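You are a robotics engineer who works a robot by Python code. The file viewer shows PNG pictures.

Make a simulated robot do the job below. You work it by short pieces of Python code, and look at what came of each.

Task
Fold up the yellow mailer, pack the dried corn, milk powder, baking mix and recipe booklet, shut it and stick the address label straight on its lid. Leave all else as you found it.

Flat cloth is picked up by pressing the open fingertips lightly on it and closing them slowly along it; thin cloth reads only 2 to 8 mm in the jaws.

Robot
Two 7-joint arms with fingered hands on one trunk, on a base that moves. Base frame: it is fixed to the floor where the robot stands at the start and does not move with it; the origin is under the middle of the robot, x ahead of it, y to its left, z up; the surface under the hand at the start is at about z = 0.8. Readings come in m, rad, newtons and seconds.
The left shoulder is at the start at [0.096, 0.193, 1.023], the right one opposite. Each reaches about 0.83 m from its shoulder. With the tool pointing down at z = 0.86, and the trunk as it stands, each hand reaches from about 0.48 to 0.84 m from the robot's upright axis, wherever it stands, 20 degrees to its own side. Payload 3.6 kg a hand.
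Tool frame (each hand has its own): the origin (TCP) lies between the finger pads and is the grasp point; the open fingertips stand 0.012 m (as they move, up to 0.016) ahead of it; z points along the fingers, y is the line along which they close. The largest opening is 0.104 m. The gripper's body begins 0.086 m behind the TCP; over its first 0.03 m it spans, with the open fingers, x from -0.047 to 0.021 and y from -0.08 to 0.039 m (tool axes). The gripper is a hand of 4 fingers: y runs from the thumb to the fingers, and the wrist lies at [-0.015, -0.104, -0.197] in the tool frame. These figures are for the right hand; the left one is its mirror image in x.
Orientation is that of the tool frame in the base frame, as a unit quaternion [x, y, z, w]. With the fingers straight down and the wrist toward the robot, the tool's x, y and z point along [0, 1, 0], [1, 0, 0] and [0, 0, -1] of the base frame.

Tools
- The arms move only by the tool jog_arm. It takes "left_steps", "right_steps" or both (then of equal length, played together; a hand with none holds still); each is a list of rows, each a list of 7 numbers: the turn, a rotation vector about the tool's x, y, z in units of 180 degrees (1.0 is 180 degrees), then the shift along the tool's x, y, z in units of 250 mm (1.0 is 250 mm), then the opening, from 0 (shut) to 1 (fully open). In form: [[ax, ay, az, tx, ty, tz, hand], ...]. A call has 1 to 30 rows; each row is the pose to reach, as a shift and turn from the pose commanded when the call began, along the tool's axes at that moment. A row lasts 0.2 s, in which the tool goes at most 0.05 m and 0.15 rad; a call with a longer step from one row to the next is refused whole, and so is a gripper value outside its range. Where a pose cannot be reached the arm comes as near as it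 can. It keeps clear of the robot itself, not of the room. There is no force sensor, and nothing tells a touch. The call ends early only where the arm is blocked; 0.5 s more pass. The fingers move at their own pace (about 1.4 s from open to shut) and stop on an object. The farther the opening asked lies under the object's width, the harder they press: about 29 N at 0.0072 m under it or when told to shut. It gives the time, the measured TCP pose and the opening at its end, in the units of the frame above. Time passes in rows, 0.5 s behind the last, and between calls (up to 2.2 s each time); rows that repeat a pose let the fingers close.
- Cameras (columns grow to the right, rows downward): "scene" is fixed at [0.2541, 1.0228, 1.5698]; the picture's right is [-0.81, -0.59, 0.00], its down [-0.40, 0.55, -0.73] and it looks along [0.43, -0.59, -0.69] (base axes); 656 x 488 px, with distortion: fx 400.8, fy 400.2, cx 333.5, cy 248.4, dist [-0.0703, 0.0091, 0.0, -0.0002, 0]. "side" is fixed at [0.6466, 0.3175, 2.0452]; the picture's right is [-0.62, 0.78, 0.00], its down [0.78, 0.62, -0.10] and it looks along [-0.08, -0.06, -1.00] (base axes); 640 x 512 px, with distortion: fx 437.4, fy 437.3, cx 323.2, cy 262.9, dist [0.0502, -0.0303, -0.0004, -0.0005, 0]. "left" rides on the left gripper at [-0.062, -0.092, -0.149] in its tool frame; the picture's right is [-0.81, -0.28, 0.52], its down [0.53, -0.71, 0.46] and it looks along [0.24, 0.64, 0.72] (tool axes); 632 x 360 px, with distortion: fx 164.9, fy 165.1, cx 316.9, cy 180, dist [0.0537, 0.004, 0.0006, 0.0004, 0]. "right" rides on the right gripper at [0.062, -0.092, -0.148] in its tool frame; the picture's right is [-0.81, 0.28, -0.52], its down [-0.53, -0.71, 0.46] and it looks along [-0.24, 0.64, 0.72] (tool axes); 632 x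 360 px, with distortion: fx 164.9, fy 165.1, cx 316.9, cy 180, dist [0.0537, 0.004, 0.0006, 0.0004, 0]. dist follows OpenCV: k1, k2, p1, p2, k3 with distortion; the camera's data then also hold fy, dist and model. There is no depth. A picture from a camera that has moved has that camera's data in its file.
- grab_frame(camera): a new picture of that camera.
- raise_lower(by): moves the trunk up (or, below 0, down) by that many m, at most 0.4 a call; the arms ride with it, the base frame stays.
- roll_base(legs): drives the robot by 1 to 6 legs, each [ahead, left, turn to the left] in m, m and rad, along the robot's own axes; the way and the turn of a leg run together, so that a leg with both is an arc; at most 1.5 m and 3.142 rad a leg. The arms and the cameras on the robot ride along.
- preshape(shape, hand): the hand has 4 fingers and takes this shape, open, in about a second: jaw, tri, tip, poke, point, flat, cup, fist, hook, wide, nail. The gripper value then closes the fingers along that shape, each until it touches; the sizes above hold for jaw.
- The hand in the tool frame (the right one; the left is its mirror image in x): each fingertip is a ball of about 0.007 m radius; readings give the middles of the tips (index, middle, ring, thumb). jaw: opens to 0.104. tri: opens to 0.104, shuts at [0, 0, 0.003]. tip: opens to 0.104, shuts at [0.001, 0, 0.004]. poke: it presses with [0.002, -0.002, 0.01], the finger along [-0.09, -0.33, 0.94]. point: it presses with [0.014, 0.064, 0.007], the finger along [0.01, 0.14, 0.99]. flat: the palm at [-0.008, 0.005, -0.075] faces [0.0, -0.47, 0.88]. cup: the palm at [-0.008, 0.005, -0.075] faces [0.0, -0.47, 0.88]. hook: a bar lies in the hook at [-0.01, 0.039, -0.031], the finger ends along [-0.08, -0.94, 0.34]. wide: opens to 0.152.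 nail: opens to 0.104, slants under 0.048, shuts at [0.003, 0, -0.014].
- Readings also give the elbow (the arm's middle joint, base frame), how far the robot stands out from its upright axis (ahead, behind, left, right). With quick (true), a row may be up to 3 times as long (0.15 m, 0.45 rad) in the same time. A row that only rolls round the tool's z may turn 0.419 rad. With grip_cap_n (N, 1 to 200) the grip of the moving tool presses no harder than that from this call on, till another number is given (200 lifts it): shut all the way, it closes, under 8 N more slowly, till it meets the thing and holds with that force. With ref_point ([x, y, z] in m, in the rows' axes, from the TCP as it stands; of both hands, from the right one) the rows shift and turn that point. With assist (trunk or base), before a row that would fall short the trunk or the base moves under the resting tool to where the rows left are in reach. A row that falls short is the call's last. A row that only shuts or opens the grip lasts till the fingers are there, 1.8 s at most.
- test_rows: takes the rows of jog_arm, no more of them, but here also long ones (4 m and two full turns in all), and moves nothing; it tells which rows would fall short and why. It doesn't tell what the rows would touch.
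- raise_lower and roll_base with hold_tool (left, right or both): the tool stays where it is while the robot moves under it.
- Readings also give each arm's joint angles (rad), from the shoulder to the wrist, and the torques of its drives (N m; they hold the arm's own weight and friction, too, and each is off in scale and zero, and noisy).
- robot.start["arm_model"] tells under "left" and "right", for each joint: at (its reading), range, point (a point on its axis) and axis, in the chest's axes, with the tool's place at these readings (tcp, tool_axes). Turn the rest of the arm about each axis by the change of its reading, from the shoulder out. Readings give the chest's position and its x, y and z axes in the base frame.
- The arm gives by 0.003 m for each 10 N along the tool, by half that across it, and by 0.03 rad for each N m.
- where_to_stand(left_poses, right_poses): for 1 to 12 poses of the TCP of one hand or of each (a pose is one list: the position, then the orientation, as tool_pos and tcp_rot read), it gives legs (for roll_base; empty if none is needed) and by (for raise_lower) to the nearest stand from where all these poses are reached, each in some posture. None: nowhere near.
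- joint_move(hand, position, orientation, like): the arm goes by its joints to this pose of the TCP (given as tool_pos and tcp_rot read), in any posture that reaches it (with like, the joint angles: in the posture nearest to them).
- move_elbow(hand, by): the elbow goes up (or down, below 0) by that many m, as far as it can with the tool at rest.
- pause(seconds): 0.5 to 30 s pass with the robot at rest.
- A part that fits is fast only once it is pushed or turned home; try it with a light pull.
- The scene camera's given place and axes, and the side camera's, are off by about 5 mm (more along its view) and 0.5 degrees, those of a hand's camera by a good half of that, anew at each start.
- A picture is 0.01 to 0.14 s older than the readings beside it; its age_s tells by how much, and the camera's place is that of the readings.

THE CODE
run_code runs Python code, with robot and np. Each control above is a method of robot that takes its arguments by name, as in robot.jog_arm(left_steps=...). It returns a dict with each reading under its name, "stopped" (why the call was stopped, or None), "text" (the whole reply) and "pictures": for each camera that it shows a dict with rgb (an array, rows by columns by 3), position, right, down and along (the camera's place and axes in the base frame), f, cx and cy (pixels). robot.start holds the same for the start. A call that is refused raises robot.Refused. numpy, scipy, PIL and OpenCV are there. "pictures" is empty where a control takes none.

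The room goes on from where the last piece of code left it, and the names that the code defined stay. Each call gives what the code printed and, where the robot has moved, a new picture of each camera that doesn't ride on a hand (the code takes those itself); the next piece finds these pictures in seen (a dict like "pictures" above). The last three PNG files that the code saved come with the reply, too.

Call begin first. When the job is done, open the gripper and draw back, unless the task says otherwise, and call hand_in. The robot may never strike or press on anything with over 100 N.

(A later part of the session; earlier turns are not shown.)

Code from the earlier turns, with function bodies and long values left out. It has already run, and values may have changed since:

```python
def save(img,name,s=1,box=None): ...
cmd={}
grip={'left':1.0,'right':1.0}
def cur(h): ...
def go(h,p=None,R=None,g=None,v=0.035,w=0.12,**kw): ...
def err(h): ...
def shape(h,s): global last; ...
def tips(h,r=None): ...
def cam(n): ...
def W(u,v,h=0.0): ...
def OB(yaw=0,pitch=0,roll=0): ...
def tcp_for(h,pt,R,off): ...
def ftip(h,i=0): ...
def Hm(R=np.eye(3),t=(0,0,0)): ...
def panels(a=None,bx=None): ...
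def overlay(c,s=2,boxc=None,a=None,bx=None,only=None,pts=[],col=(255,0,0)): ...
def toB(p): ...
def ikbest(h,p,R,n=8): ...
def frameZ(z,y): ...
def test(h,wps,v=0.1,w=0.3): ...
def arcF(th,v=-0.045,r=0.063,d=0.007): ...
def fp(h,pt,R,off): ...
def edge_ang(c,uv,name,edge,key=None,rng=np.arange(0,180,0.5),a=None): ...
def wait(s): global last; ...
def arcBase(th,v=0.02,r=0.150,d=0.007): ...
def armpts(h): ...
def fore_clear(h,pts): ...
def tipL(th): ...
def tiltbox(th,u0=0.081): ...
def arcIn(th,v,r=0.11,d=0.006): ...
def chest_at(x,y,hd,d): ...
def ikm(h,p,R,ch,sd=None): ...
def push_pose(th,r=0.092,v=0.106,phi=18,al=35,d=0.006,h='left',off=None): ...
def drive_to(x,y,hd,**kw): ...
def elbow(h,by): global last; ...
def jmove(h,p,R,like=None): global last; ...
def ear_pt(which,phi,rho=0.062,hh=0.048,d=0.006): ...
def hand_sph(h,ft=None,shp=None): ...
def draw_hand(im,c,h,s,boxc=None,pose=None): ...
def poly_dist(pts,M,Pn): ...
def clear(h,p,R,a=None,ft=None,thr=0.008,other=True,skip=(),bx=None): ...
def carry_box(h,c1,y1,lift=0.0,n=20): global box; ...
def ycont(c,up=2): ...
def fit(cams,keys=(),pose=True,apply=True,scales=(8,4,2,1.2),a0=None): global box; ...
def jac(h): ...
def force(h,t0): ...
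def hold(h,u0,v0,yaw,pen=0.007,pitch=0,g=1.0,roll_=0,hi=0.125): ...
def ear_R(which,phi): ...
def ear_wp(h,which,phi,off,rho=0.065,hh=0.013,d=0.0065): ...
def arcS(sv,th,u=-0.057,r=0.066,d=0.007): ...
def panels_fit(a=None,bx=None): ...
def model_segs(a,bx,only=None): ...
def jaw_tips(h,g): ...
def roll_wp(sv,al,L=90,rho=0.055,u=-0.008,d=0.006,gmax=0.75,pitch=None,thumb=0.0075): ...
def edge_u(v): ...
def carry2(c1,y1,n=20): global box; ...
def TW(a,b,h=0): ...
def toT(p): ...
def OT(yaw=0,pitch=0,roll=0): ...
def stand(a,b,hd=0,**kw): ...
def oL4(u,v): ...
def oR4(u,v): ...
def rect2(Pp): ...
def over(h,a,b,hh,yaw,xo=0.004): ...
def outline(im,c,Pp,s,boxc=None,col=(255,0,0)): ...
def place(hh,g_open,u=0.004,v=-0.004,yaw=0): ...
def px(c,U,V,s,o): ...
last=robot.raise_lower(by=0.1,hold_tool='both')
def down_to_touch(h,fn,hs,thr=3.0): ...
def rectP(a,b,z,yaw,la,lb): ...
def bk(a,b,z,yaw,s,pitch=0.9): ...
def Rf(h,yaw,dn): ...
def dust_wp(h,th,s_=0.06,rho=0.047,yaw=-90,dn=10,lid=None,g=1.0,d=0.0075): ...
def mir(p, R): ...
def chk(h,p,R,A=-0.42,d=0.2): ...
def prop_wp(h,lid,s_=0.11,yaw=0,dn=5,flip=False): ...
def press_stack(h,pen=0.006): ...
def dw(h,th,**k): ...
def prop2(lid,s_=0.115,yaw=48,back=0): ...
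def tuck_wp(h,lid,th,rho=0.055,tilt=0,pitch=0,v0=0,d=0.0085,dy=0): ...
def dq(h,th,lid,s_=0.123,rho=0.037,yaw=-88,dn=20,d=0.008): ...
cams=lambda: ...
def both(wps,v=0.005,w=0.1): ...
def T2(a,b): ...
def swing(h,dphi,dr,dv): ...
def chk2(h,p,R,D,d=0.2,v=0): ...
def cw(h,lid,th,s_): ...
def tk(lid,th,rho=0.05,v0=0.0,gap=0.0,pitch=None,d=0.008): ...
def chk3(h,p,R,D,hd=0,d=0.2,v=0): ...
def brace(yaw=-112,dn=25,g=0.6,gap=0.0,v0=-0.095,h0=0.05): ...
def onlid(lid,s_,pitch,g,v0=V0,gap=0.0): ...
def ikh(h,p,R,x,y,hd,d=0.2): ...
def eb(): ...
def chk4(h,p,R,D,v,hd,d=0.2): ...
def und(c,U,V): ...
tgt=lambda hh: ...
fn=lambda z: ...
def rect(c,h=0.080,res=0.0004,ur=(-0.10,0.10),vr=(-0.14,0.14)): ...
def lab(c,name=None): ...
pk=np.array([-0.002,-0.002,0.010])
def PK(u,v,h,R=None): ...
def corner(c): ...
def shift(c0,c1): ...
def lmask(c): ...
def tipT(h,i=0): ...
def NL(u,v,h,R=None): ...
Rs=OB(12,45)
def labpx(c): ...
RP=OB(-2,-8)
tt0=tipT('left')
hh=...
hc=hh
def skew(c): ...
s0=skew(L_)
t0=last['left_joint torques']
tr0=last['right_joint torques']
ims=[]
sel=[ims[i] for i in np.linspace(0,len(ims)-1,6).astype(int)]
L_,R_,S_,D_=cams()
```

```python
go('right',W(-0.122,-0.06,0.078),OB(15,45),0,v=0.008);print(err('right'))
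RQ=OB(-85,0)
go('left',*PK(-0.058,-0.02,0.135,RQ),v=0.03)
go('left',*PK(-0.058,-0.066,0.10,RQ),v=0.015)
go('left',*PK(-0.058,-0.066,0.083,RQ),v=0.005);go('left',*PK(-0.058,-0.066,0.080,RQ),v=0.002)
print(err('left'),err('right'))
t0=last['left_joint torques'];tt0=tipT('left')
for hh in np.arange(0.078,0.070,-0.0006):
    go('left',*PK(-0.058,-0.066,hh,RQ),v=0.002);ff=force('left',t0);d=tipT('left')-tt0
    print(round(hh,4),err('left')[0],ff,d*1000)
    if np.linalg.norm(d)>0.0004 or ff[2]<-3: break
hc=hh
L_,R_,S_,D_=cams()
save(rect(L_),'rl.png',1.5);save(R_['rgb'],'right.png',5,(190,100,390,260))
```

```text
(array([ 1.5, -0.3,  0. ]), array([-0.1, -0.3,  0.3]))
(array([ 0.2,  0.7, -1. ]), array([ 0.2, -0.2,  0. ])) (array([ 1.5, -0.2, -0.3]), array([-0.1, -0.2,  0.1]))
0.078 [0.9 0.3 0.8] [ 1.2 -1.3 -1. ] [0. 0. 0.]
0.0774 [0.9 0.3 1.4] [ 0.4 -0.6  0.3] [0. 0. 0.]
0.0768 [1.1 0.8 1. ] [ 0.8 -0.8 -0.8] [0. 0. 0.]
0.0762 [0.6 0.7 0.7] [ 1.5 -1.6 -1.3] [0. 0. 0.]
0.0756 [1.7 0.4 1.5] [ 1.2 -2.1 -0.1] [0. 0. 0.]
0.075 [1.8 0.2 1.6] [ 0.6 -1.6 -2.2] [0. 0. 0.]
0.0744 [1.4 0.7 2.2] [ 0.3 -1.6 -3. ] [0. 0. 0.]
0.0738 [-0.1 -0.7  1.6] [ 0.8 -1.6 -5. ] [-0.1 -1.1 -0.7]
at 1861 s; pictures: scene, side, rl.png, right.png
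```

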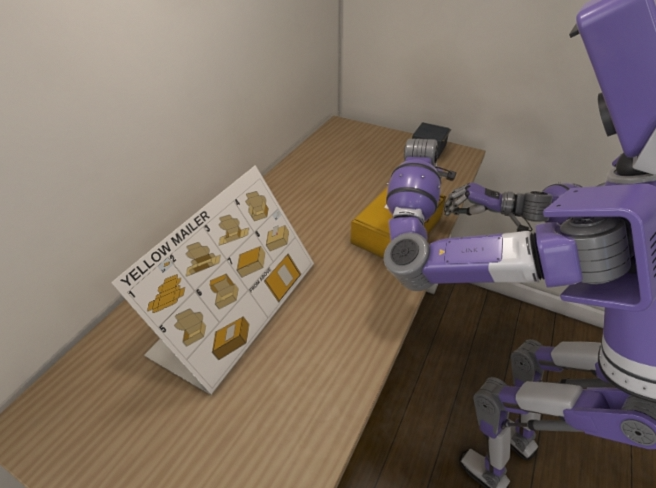

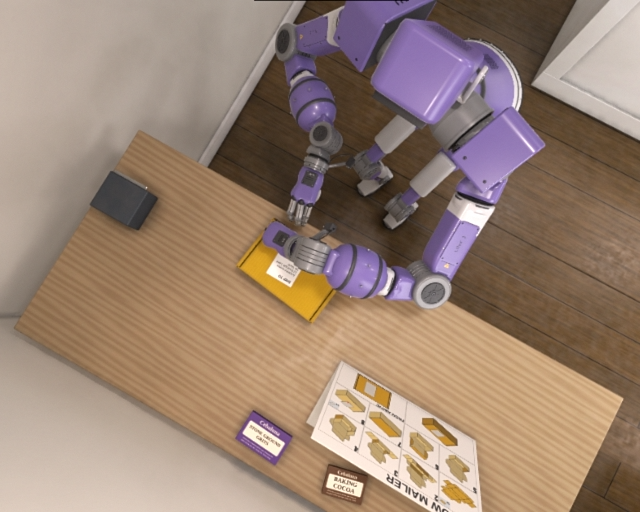

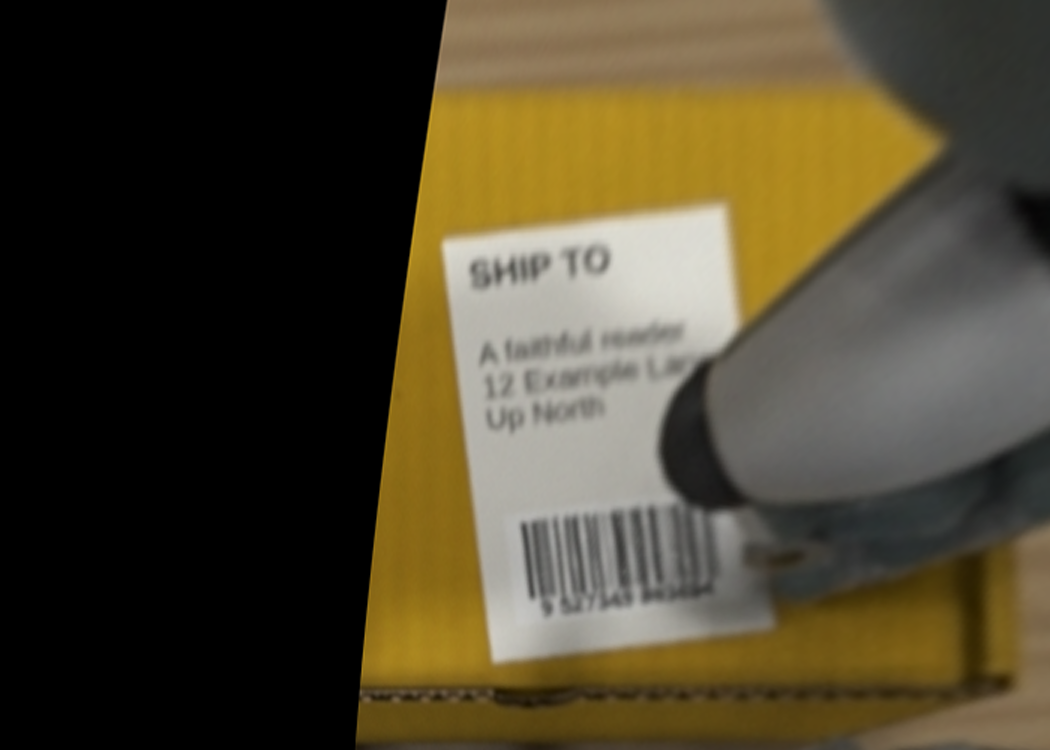

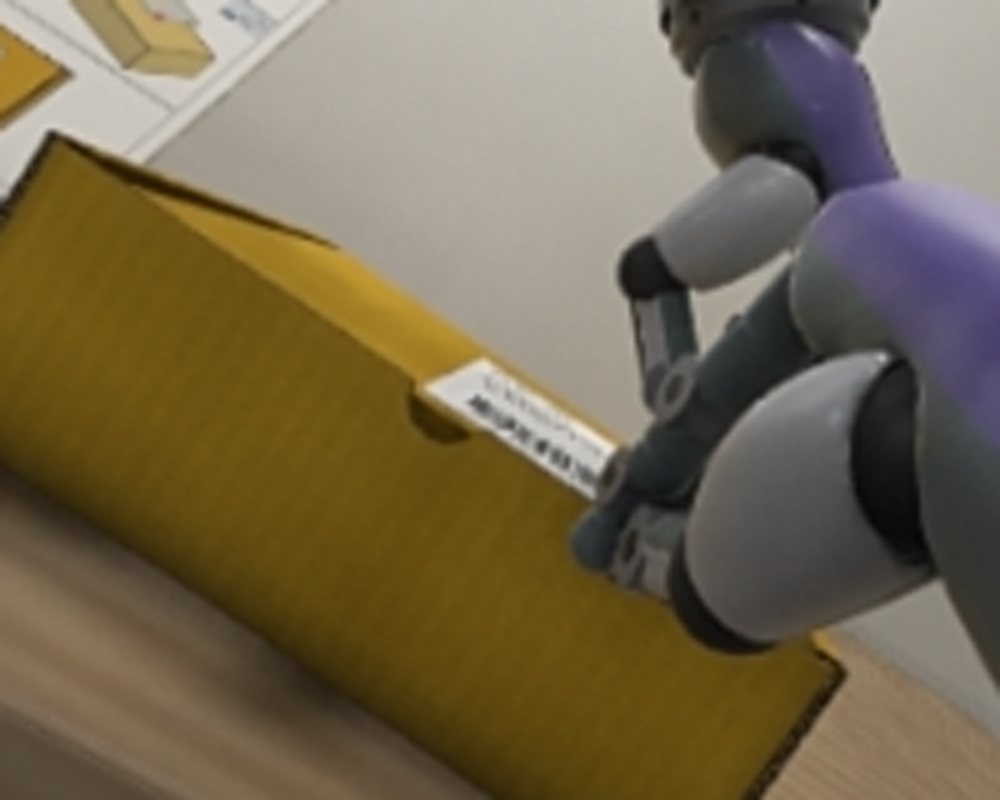

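```python
def skew2(c):
    im=rect(c).astype(float);r=im[...,2]/(im[...,0]+1)
    ys=np.arange(180,420,3);xe=[]
    for y in ys:
        row=r[y,275:400];k=np.where((row>0.5)&(im[y,275:400,0]>40))[0]
        xe.append(275+k.min() if len(k) else np.nan)
    xe=np.array(xe,float);ok=~np.isnan(xe);a=np.polyfit(ys[ok],xe[ok],1)
    ys2=np.arange(385,445,2);xs=[615+np.argmin(im[y,615:668,0]) for y in ys2]
    return round(float(np.degrees(np.arctan(a[0]))),1),round(float(np.median(xs)-np.polyval(a,415))*0.4,1),round(float(np.median(xs))*0.4,1)
go('left',*PK(-0.058,-0.066,0.078,RQ),v=0.002)
go('left',*PK(-0.058,-0.064,0.0749,RQ),v=0.001);t0=last['left_joint torques']
s0=skew2(cam('left'));print(s0)
ims=[]
for vv in np.arange(-0.062,-0.043,0.002):
    go('left',*PK(-0.058,vv,0.0749,RQ),v=0.001);ff=force('left',t0);d=tipT('left')-tt0
    c=cam('left');s=skew2(c)
    print(round(vv,4),err('left')[0],ff,d*1000,s)
    ims.append(rect(c)[20:490,240:690])
    if s[0]<0.6 or abs(s[2]-s0[2])>2.5: break
sel=[ims[i] for i in np.linspace(0,len(ims)-1,6).astype(int)]
save(np.vstack([np.hstack(sel[:3]),np.hstack(sel[3:])]),'seq.png',1.1)
```

```text
(6.8, 128.9, 258.8)
-0.062 [ 0.3 -0.8  1.8] [-2.1  0.5 -0.9] [ 0.4 -0.2 -0.1] (6.8, 129.6, 257.6)
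-0.06 [ 0.2 -1.3  1. ] [-1.6  0.3 -1.3] [ 0.4 -0.2 -0.1] (6.8, 130.8, 259.6)
-0.058 [0.7 0.3 0.6] [-1.2 -0.   2.3] [-1.5 -2.5 -0.7] (5.6, 133.4, 260.8)
-0.056 [ 2.3 -0.2  1.7] [-1.3 -0.6  1.2] [-1.5 -2.5 -0.7] (5.6, 133.1, 259.6)
-0.054 [-0.1  0.2  0.6] [-1.5 -0.2  1.6] [-1.5 -2.5 -0.7] (5.5, 132.2, 259.2)
-0.052 [1.5 0.2 1.3] [-0.6 -0.8  1.1] [-1.5 -2.5 -0.7] (5.7, 132.7, 259.2)
-0.05 [0.5 0.1 0.6] [-1.6 -0.2  1.3] [-1.5 -2.5 -0.7] (5.7, 132.3, 258.8)
-0.048 [ 2.4 -0.9  0.1] [-1.1 -0.5  1. ] [-1.5 -2.5 -0.7] (5.7, 132.0, 257.4)
-0.046 [1.8 0.6 0.7] [-1.7  0.1  1.6] [-1.5 -2.5 -0.7] (5.7, 132.0, 258.0)
-0.044 [ 0.5 -0.4  0.8] [-1.1 -0.6  0.9] [-1.5 -2.5 -0.7] (5.5, 133.3, 260.0)
at 1869 s; pictures: scene, side, seq.png
```

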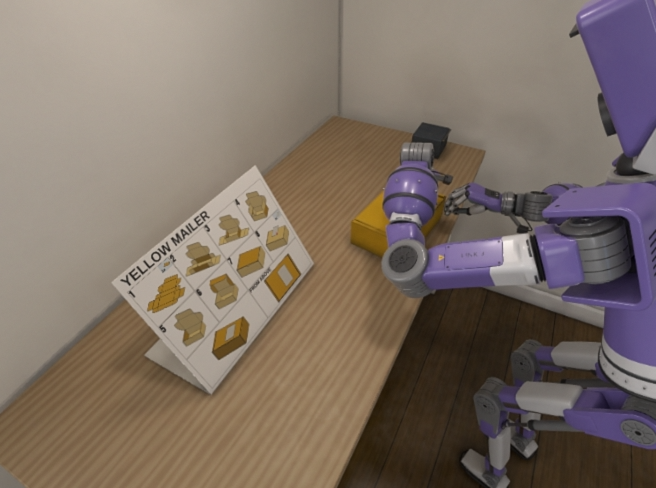

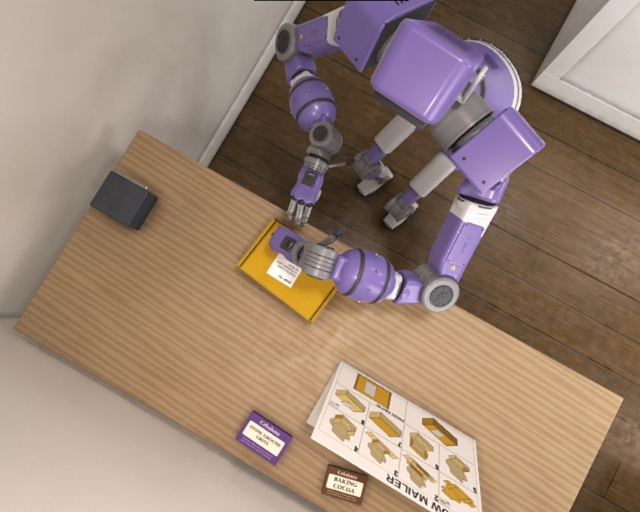

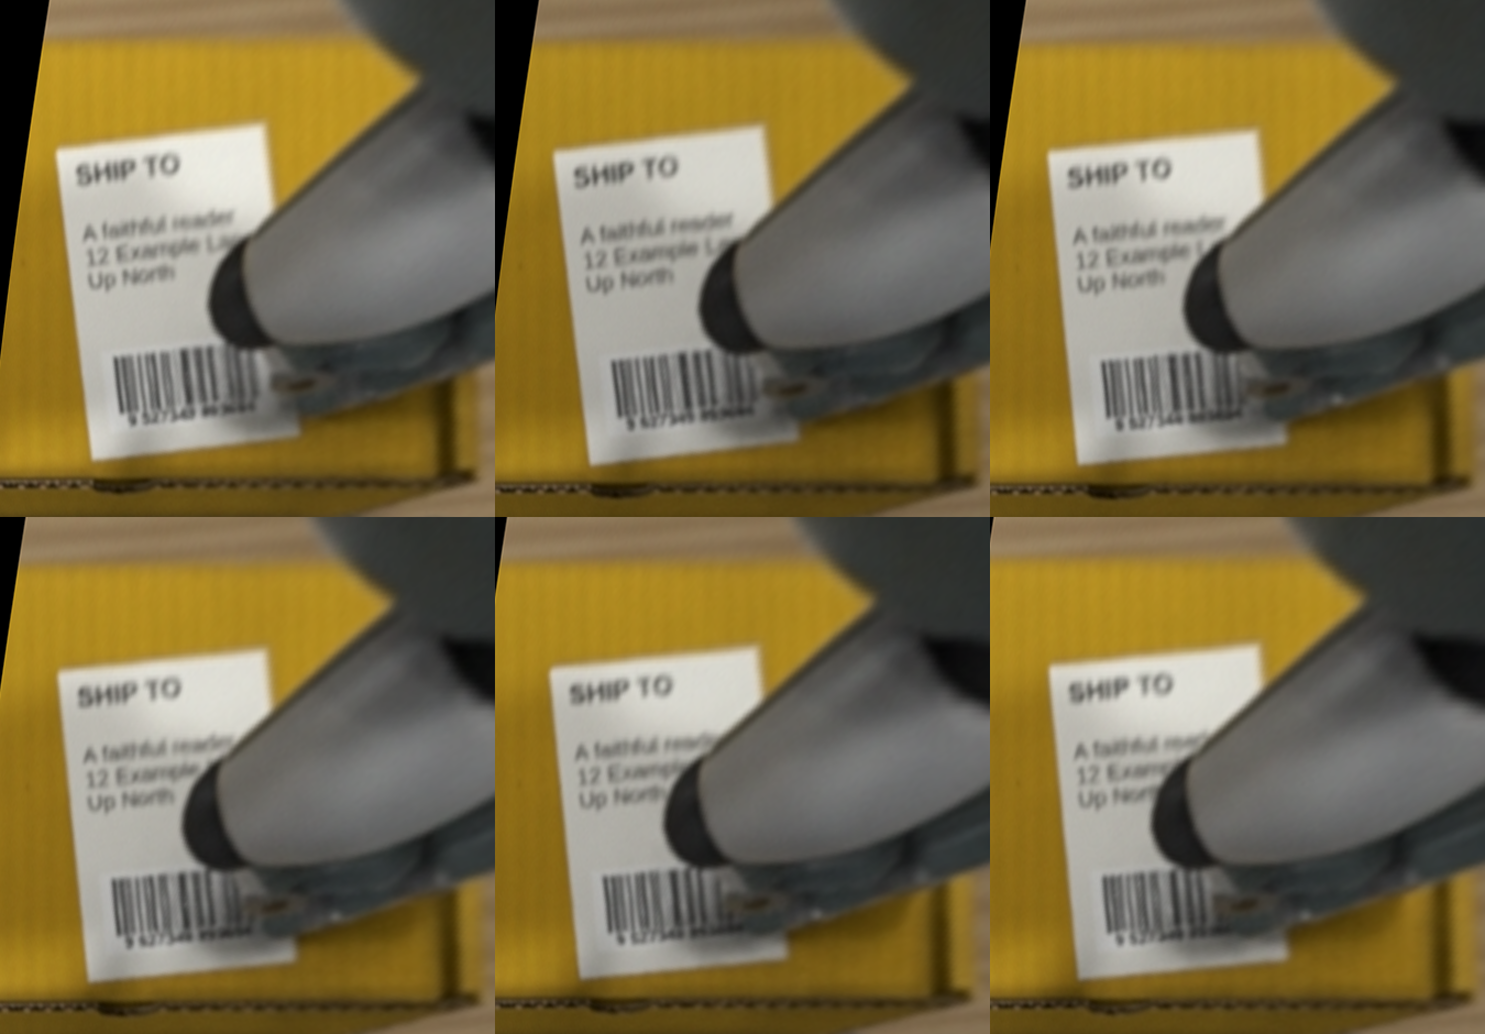

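```python
def stroke(u,v0,v1,h,R,stop=0.6,step=0.002):
    p=toB(cmd['left'][0]+cmd['left'][1]@pk)
    go('left',*PK(p[0],p[1],0.081,R),v=0.003)
    go('left',*PK(u,v0,0.081,R),v=0.006)
    go('left',*PK(u,v0,0.078,R),v=0.002);t0=last['left_joint torques'];tt0=tipT('left')
    go('left',*PK(u,v0,h,R),v=0.001);s0=skew2(cam('left'));print('start',force('left',t0),(tipT('left')-tt0)*1000,s0)
    ims=[]
    for vv in np.arange(v0+step,v1+1e-6,step):
        go('left',*PK(u,vv,h,R),v=0.001);ff=force('left',t0);d=tipT('left')-tt0
        c=cam('left');s=skew2(c)
        print(round(vv,4),err('left')[0],ff,d*1000,s)
        ims.append(rect(c)[20:490,240:690])
        if s[0]<stop or abs(s[2]-s0[2])>3.5: break
    sel=[ims[i] for i in np.linspace(0,len(ims)-1,3).astype(int)]
    save(np.hstack(sel),'seq.png',1.1)
stroke(-0.058,-0.064,-0.044,0.0741,RQ)
```

```text
start [-0.2  0.4  0.2] [0. 0. 0.] (5.5, 133.2, 261.6)
-0.062 [ 2.7 -0.4 -0.5] [-1.6  1.7  1.2] [ 0.5  0.5 -1.8] (5.6, 133.2, 259.2)
-0.06 [1.2 0.6 0.4] [-0.3  1.   0.4] [ 0.5  0.5 -1.8] (5.7, 133.4, 259.6)
-0.058 [1.4 0.9 0.9] [-1.   1.8  1.5] [ 0.5  0.5 -1.8] (5.5, 132.9, 259.2)
-0.056 [ 2. -1.  0.] [-0.7  1.6  0.7] [ 0.5  0.5 -1.8] (5.1, 133.8, 258.4)
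-0.054 [1.  0.1 2. ] [-0.8  2.1  0.7] [ 0.5  0.5 -1.8] (4.3, 136.9, 260.4)
-0.052 [0.6 0.1 1.2] [-0.8  1.8  0.8] [ 0.5  0.5 -1.8] (4.1, 138.4, 260.4)
-0.05 [1.4 0.1 0.4] [ 0.6  2.  -1.5] [ 0.5  0.5 -1.8] (3.0, 140.9, 260.4)
-0.048 [ 0.6 -1.1  1.5] [ 0.3  2.7 -1.6] [ 0.8  1.4 -0.1] (2.9, 141.6, 260.0)
-0.046 [ 2.1 -0.5  1.5] [-0.4  3.1 -3.7] [ 1.1  3.6 -0.9] (2.9, 141.0, 260.4)
-0.044 [ 0.3 -1.8  3.6] [ 1.   3.6 -3.9] [1.  5.1 0.3] (2.9, 141.2, 259.2)
at 1880 s; pictures: scene, side, seq.png
```

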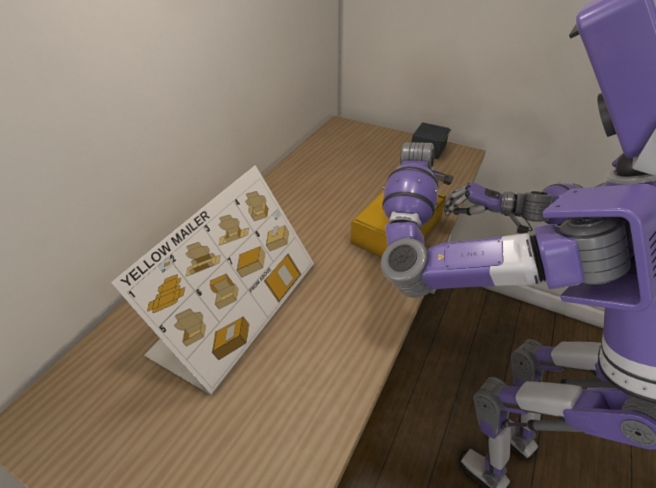

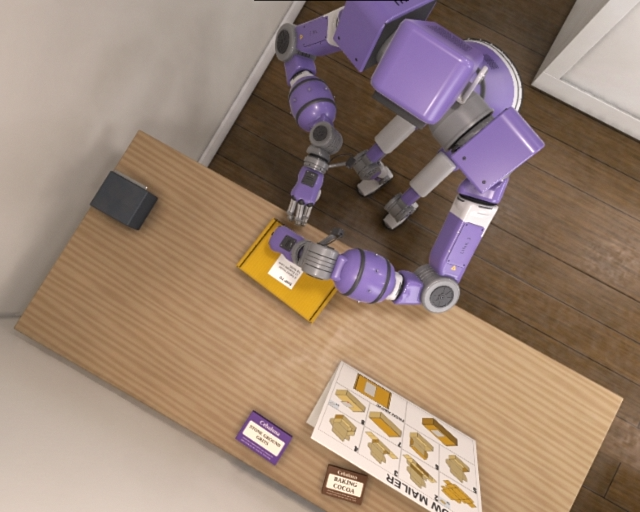

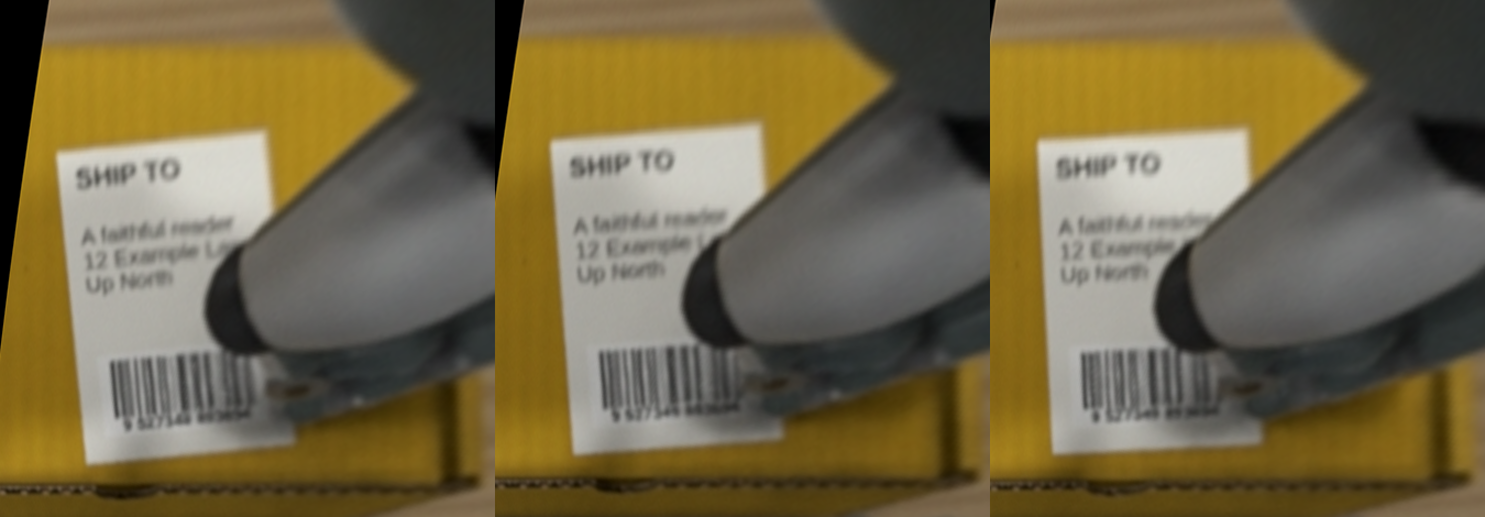

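```python
go('left',*PK(-0.058,-0.050,0.0745,RQ),v=0.002)
go('left',*PK(-0.058,-0.052,0.082,RQ),v=0.003)
go('left',*PK(-0.055,-0.05,0.12,RQ),v=0.015)
Rb=cam('right')
go('left',*PK(0.02,0.14,0.16,OB(-60,15)),v=0.03)
L_,R_,S_,D_=cams()
print(lab(D_,'rs.png'));print(lab(L_,'rl.png'))
save(Rb['rgb'],'right.png',7,(190,100,390,260))
```

```text
{'u': -0.0161, 'v': -0.0106, 'w': 0.077, 'l': 0.1149, 'yaw': 2.41}
{'u': -0.0128, 'v': -0.0118, 'w': 0.0792, 'l': 0.1157, 'yaw': 2.86}
at 1885 s; pictures: scene, side, rs.png, rl.png, right.png
```

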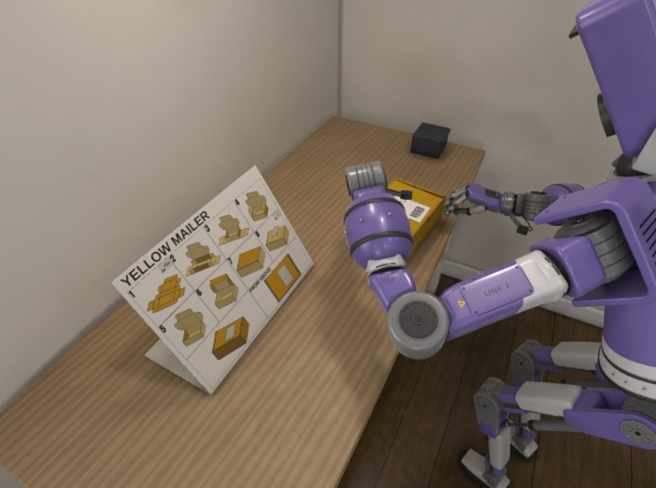

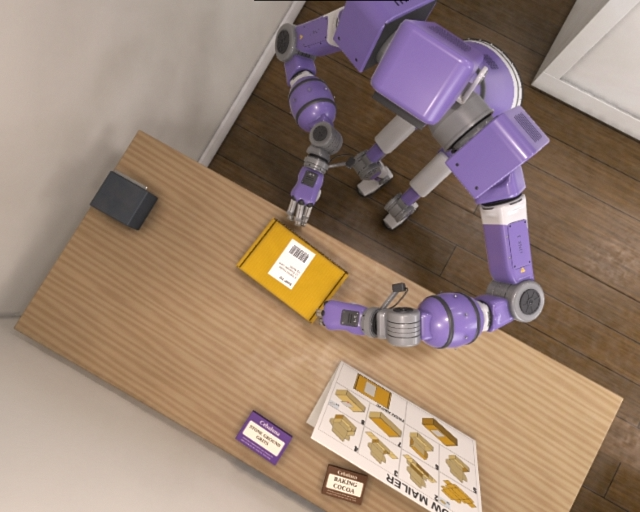

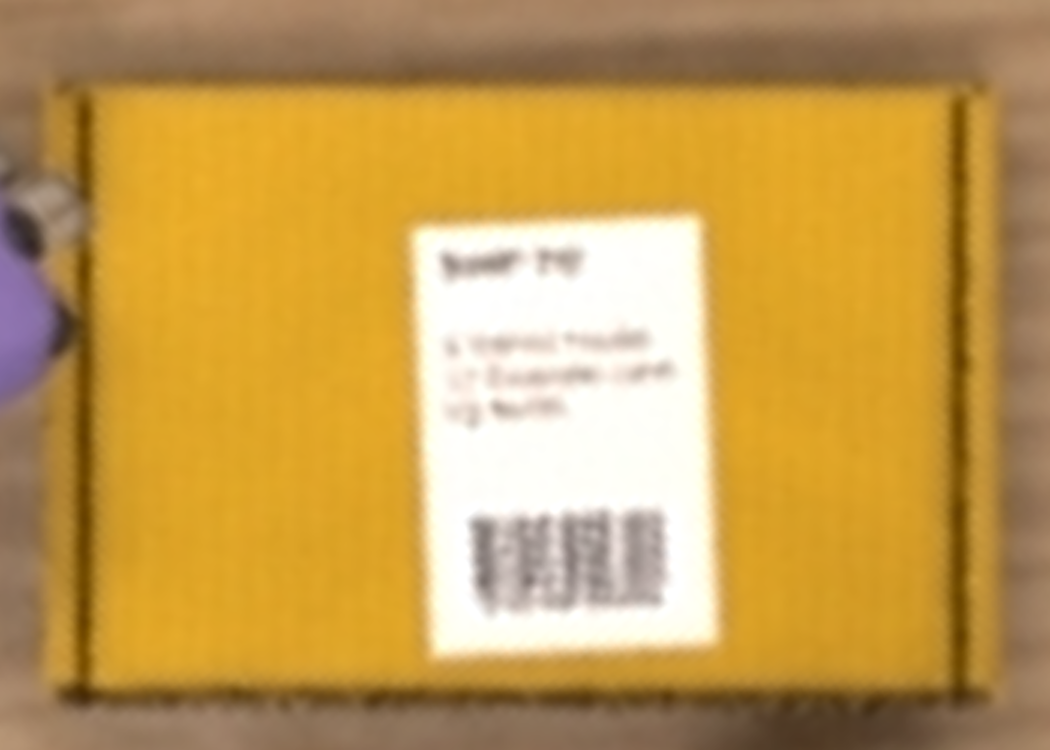

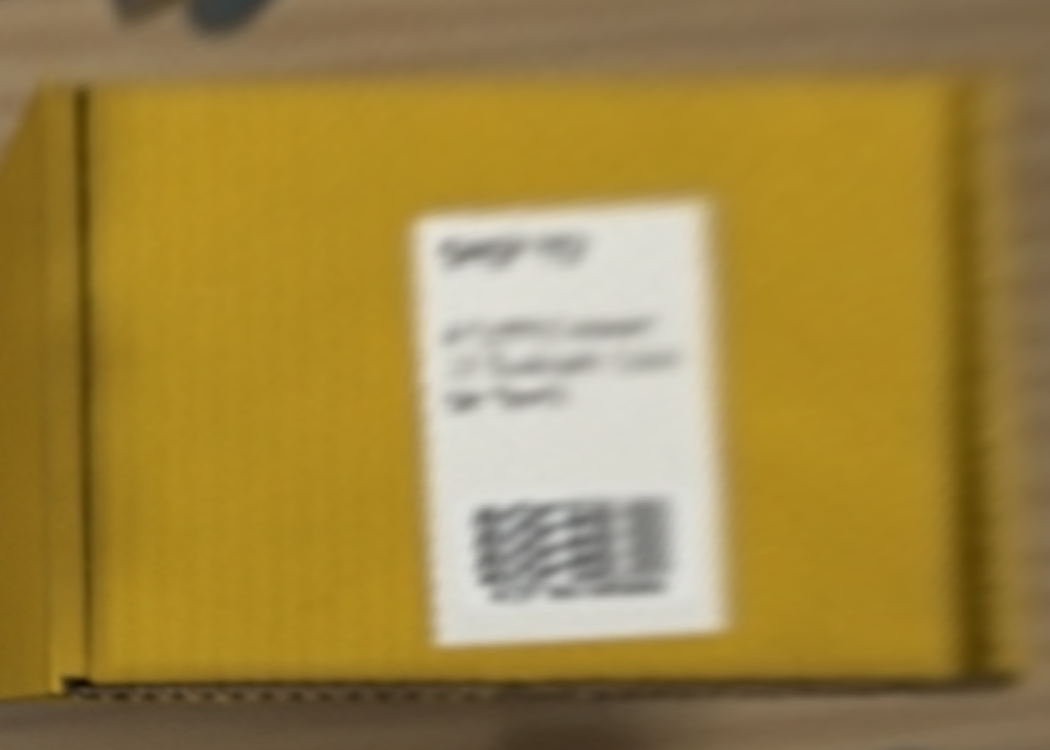

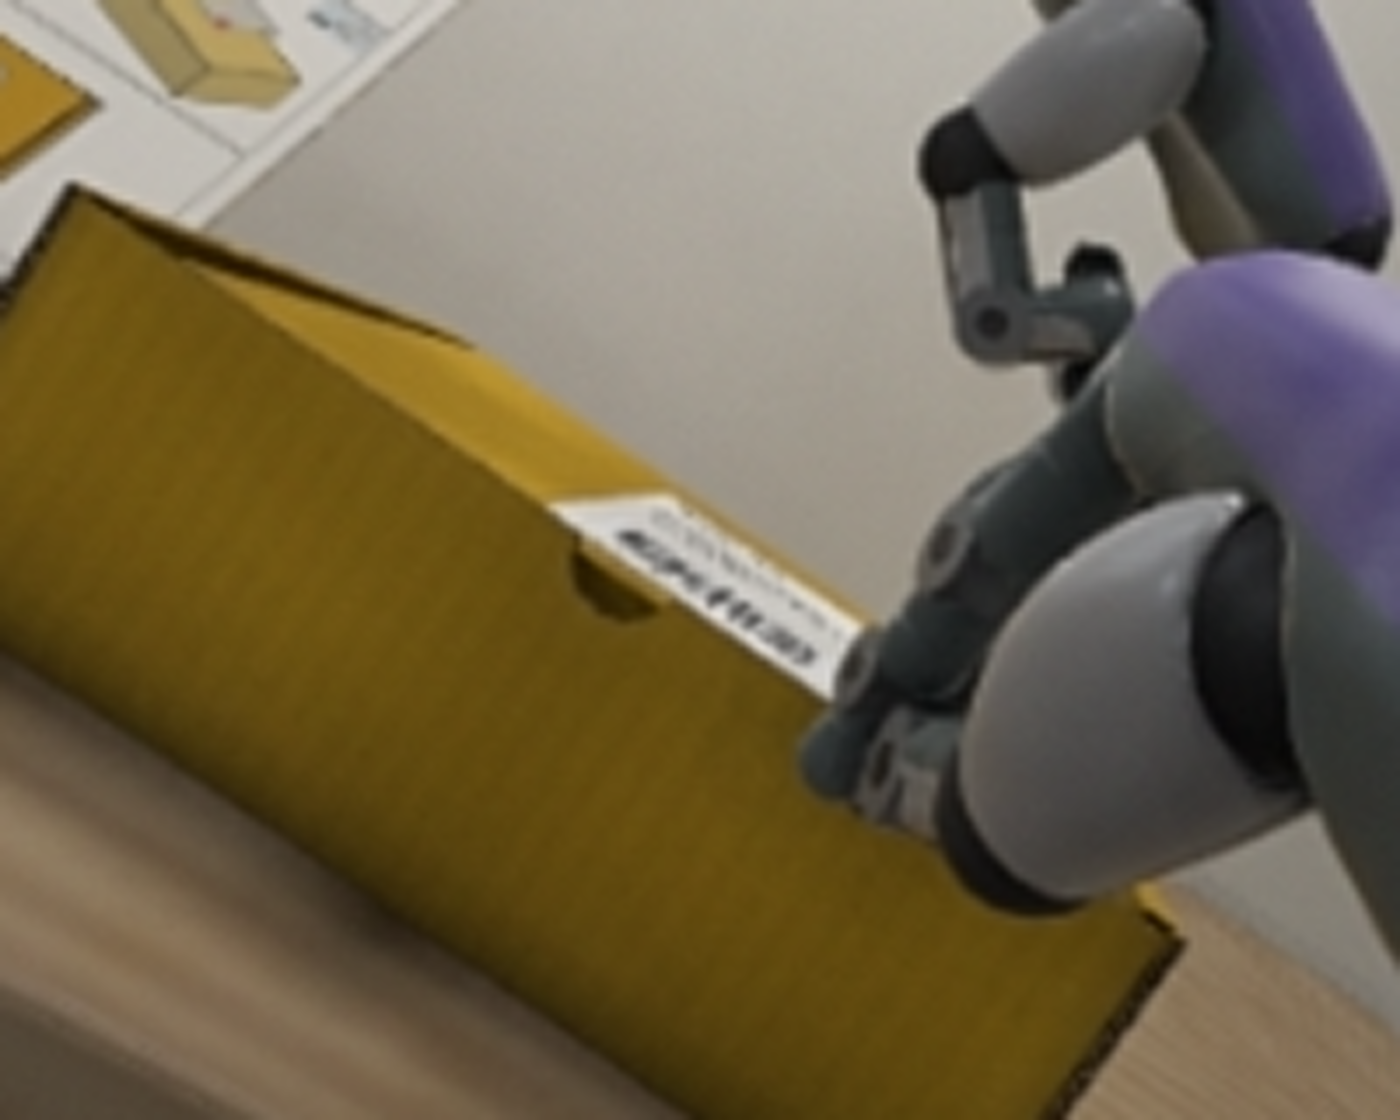

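```python
go('left',*PK(-0.060,-0.02,0.135,RQ),v=0.03)
go('left',*PK(-0.060,-0.052,0.10,RQ),v=0.015)
go('left',*PK(-0.060,-0.052,0.083,RQ),v=0.005)
print(tipT('left'))
stroke(-0.060,-0.052,-0.038,0.0745,RQ,stop=0.9,step=0.0015)
```

```text
[-0.0032 -0.0009  0.0036]
start [-0.4  0.  -0.8] [0. 0. 0.] (2.7, 141.5, 259.2)
-0.0505 [1.2 0.3 2.2] [ 0.9  1.1 -2.4] [ 0.9  2.4 -1. ] (2.6, 142.4, 261.2)
-0.049 [0.5 0.1 0.8] [-0.1  1.2 -0.5] [ 1.8  1.1 -1.5] (2.7, 140.8, 258.0)
-0.0475 [ 2.  -0.1  1.8] [-0.2 -0.9 -1.5] [ 1.   0.2 -0.4] (1.3, 145.8, 260.8)
-0.046 [1.4 0.7 2. ] [-0.3  0.8 -4.2] [ 0.2  2.7 -0.6] (1.4, 144.1, 258.8)
-0.0445 [1.4 0.6 0.1] [-0.6  0.9  0.3] [-0.8 -2.5 -1.9] (1.0, 146.7, 258.4)
-0.043 [ 1.9 -0.3  1. ] [-0.6  0.9 -0.3] [ 0.2  0.7 -0.3] (0.0, 150.0, 260.0)
at 1897 s; pictures: scene, side, seq.png
```

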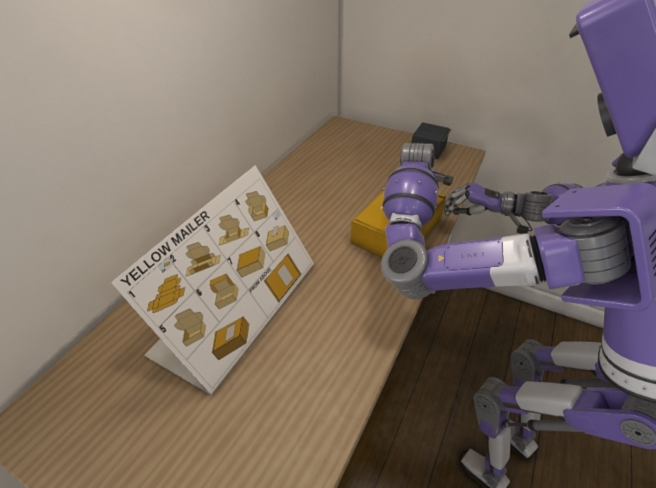

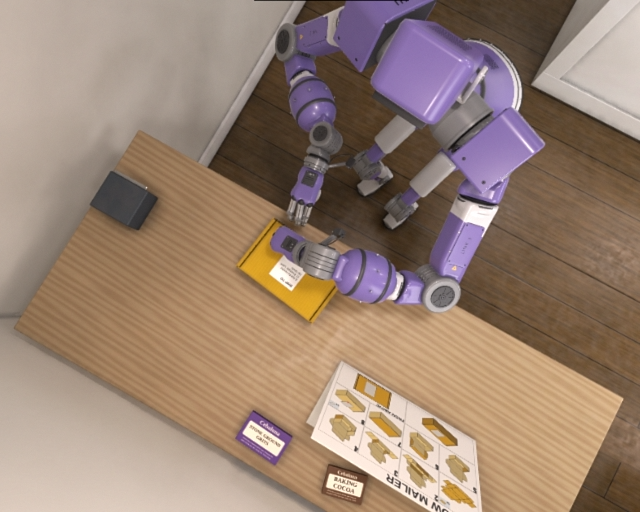

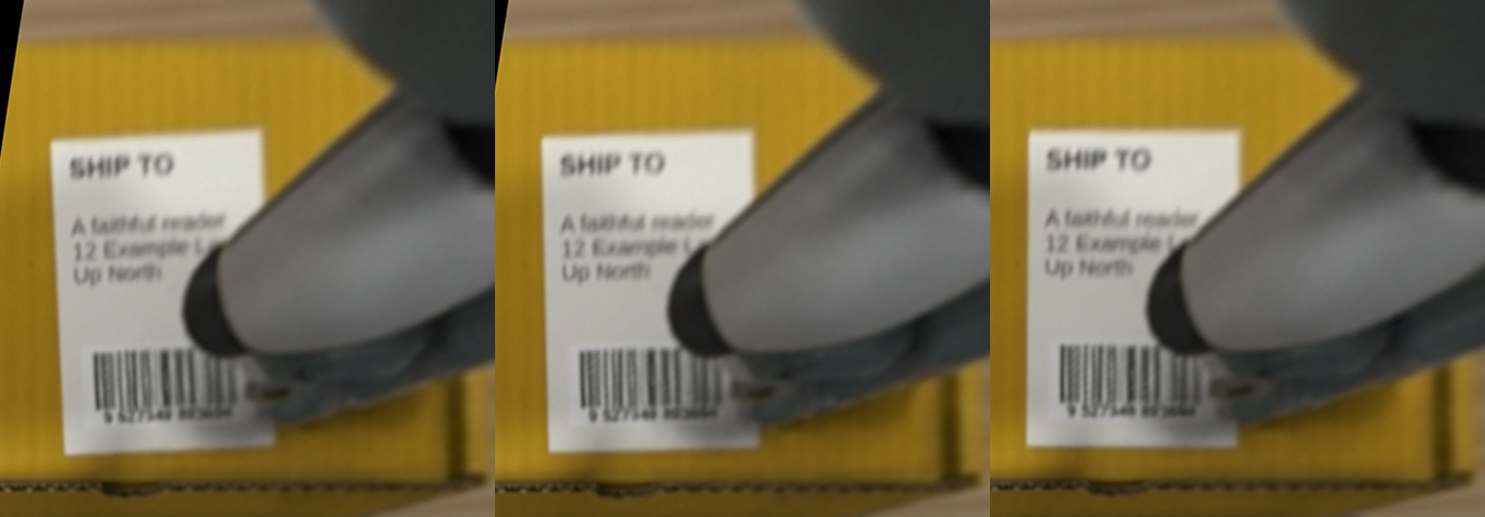

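```python
go('left',*PK(-0.060,-0.047,0.0765,RQ),v=0.002)
go('left',*PK(-0.060,-0.049,0.084,RQ),v=0.003)
go('left',*PK(-0.055,-0.045,0.12,RQ),v=0.015)
go('left',*PK(0.02,0.14,0.16,OB(-60,15)),v=0.03)
L_,R_,S_,D_=cams()
print(lab(D_,'rs.png'));print(lab(L_,'rl.png'))
```

```text
{'u': -0.0151, 'v': -0.0046, 'w': 0.0771, 'l': 0.1147, 'yaw': -0.45}
{'u': -0.0131, 'v': -0.0089, 'w': 0.0796, 'l': 0.1163, 'yaw': -0.37}
at 1902 s; pictures: scene, side, rs.png, rl.png
```

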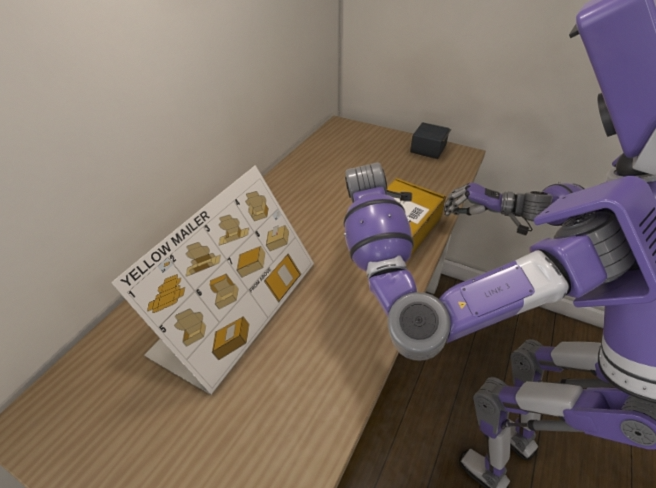

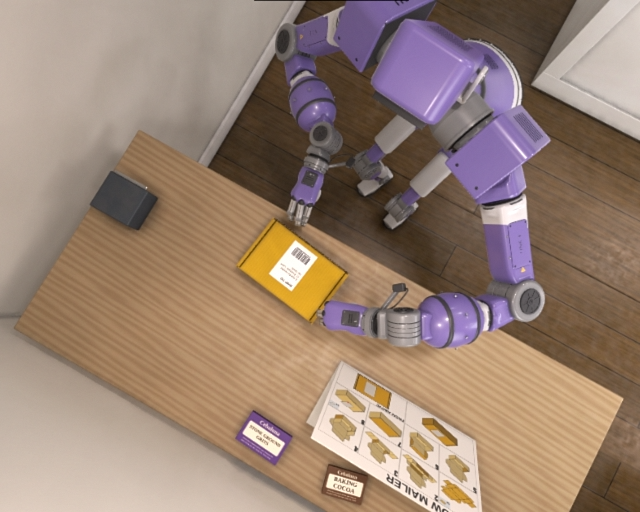

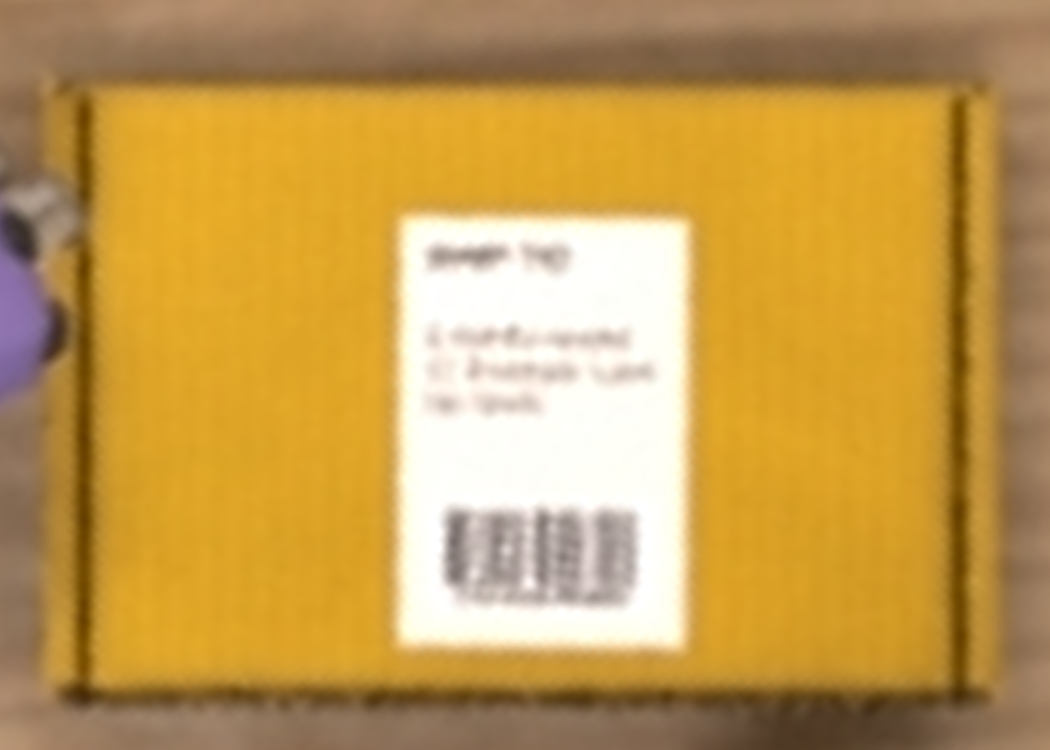

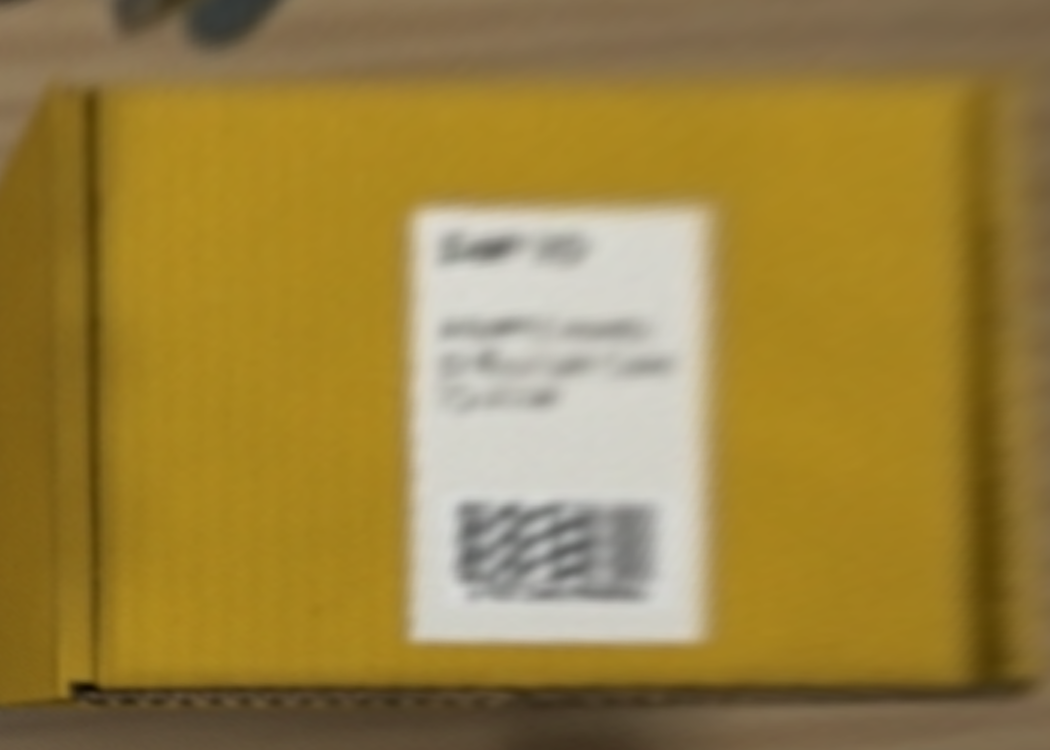

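```python
shape('left','jaw')
RJ=OB(-90,0)
go('left',W(-0.017,0.02,0.15),RJ,0.42,v=0.03)
go('left',W(-0.018,-0.005,0.105),RJ,0.42,v=0.015)
go('left',W(-0.018,-0.005,0.097),RJ,v=0.004);go('left',W(-0.018,-0.005,0.095),RJ,v=0.002)
allT=lambda h:np.array(last[h+'_fingertips'])
t0=last['left_joint torques'];A0=allT('left')
for hh in np.arange(0.093,0.083,-0.0007):
    go('left',W(-0.018,-0.005,hh),RJ,v=0.002);ff=force('left',t0);d=np.linalg.norm(allT('left')-A0,axis=1)
    print(round(hh,4),err('left')[0],ff,np.round(d*1000,1),last['left_width'])
    if ff[2]<-2.3: break
hc=hh
L_=cam('left');save(rect(L_),'rl.png',1.5);print([np.round(toB(t),4) for t in tips('left')])
```

```text
0.093 [-0.  -0.5  0.4] [-0.1  0.2 -0.2] [0. 0. 0. 0.] 0.0441
0.0923 [0.6 0.1 0.9] [ 0.2  0.6 -0.1] [0. 0. 0. 0.] 0.0441
0.0916 [0.6 0.1 1.6] [-0.3  1.2  0.9] [0. 0. 0. 0.] 0.0441
0.0909 [ 1.7  0.5 -0.1] [-0.4  1.1  0.3] [0. 0. 0. 0.] 0.0441
0.0902 [1.7 0.5 0.5] [-0.6  1.2  0.9] [0. 0. 0. 0.] 0.0441
0.0895 [1.2 0.4 0.6] [-0.4  0.9 -0.1] [0. 0. 0. 0.] 0.0441
0.0888 [1.3 0.4 1.2] [-0.5  1.5  1.1] [0. 0. 0. 0.] 0.0441
0.0881 [1.  0.8 0.6] [-0.1  1.   0.2] [0. 0. 0. 0.] 0.0441
0.0874 [1.5 0.3 1. ] [-0.3  2.2 -0.4] [0. 0. 0. 0.] 0.0441
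0.0867 [1.5 0.2 1.8] [-0.9  2.3 -1.5] [0. 0. 0. 0.] 0.0441
0.086 [ 1.5 -0.1  2.6] [-0.7  1.2 -3.6] [0.  1.6 0.  0. ] 0.0436
[array([-0.0228, -0.0333,  0.0847]), array([-0.0046, -0.0334,  0.0845]), array([ 0.0108, -0.0351,  0.0886]), array([-0.0165,  0.0251,  0.0858])]
at 1912 s; pictures: scene, side, rl.png
```

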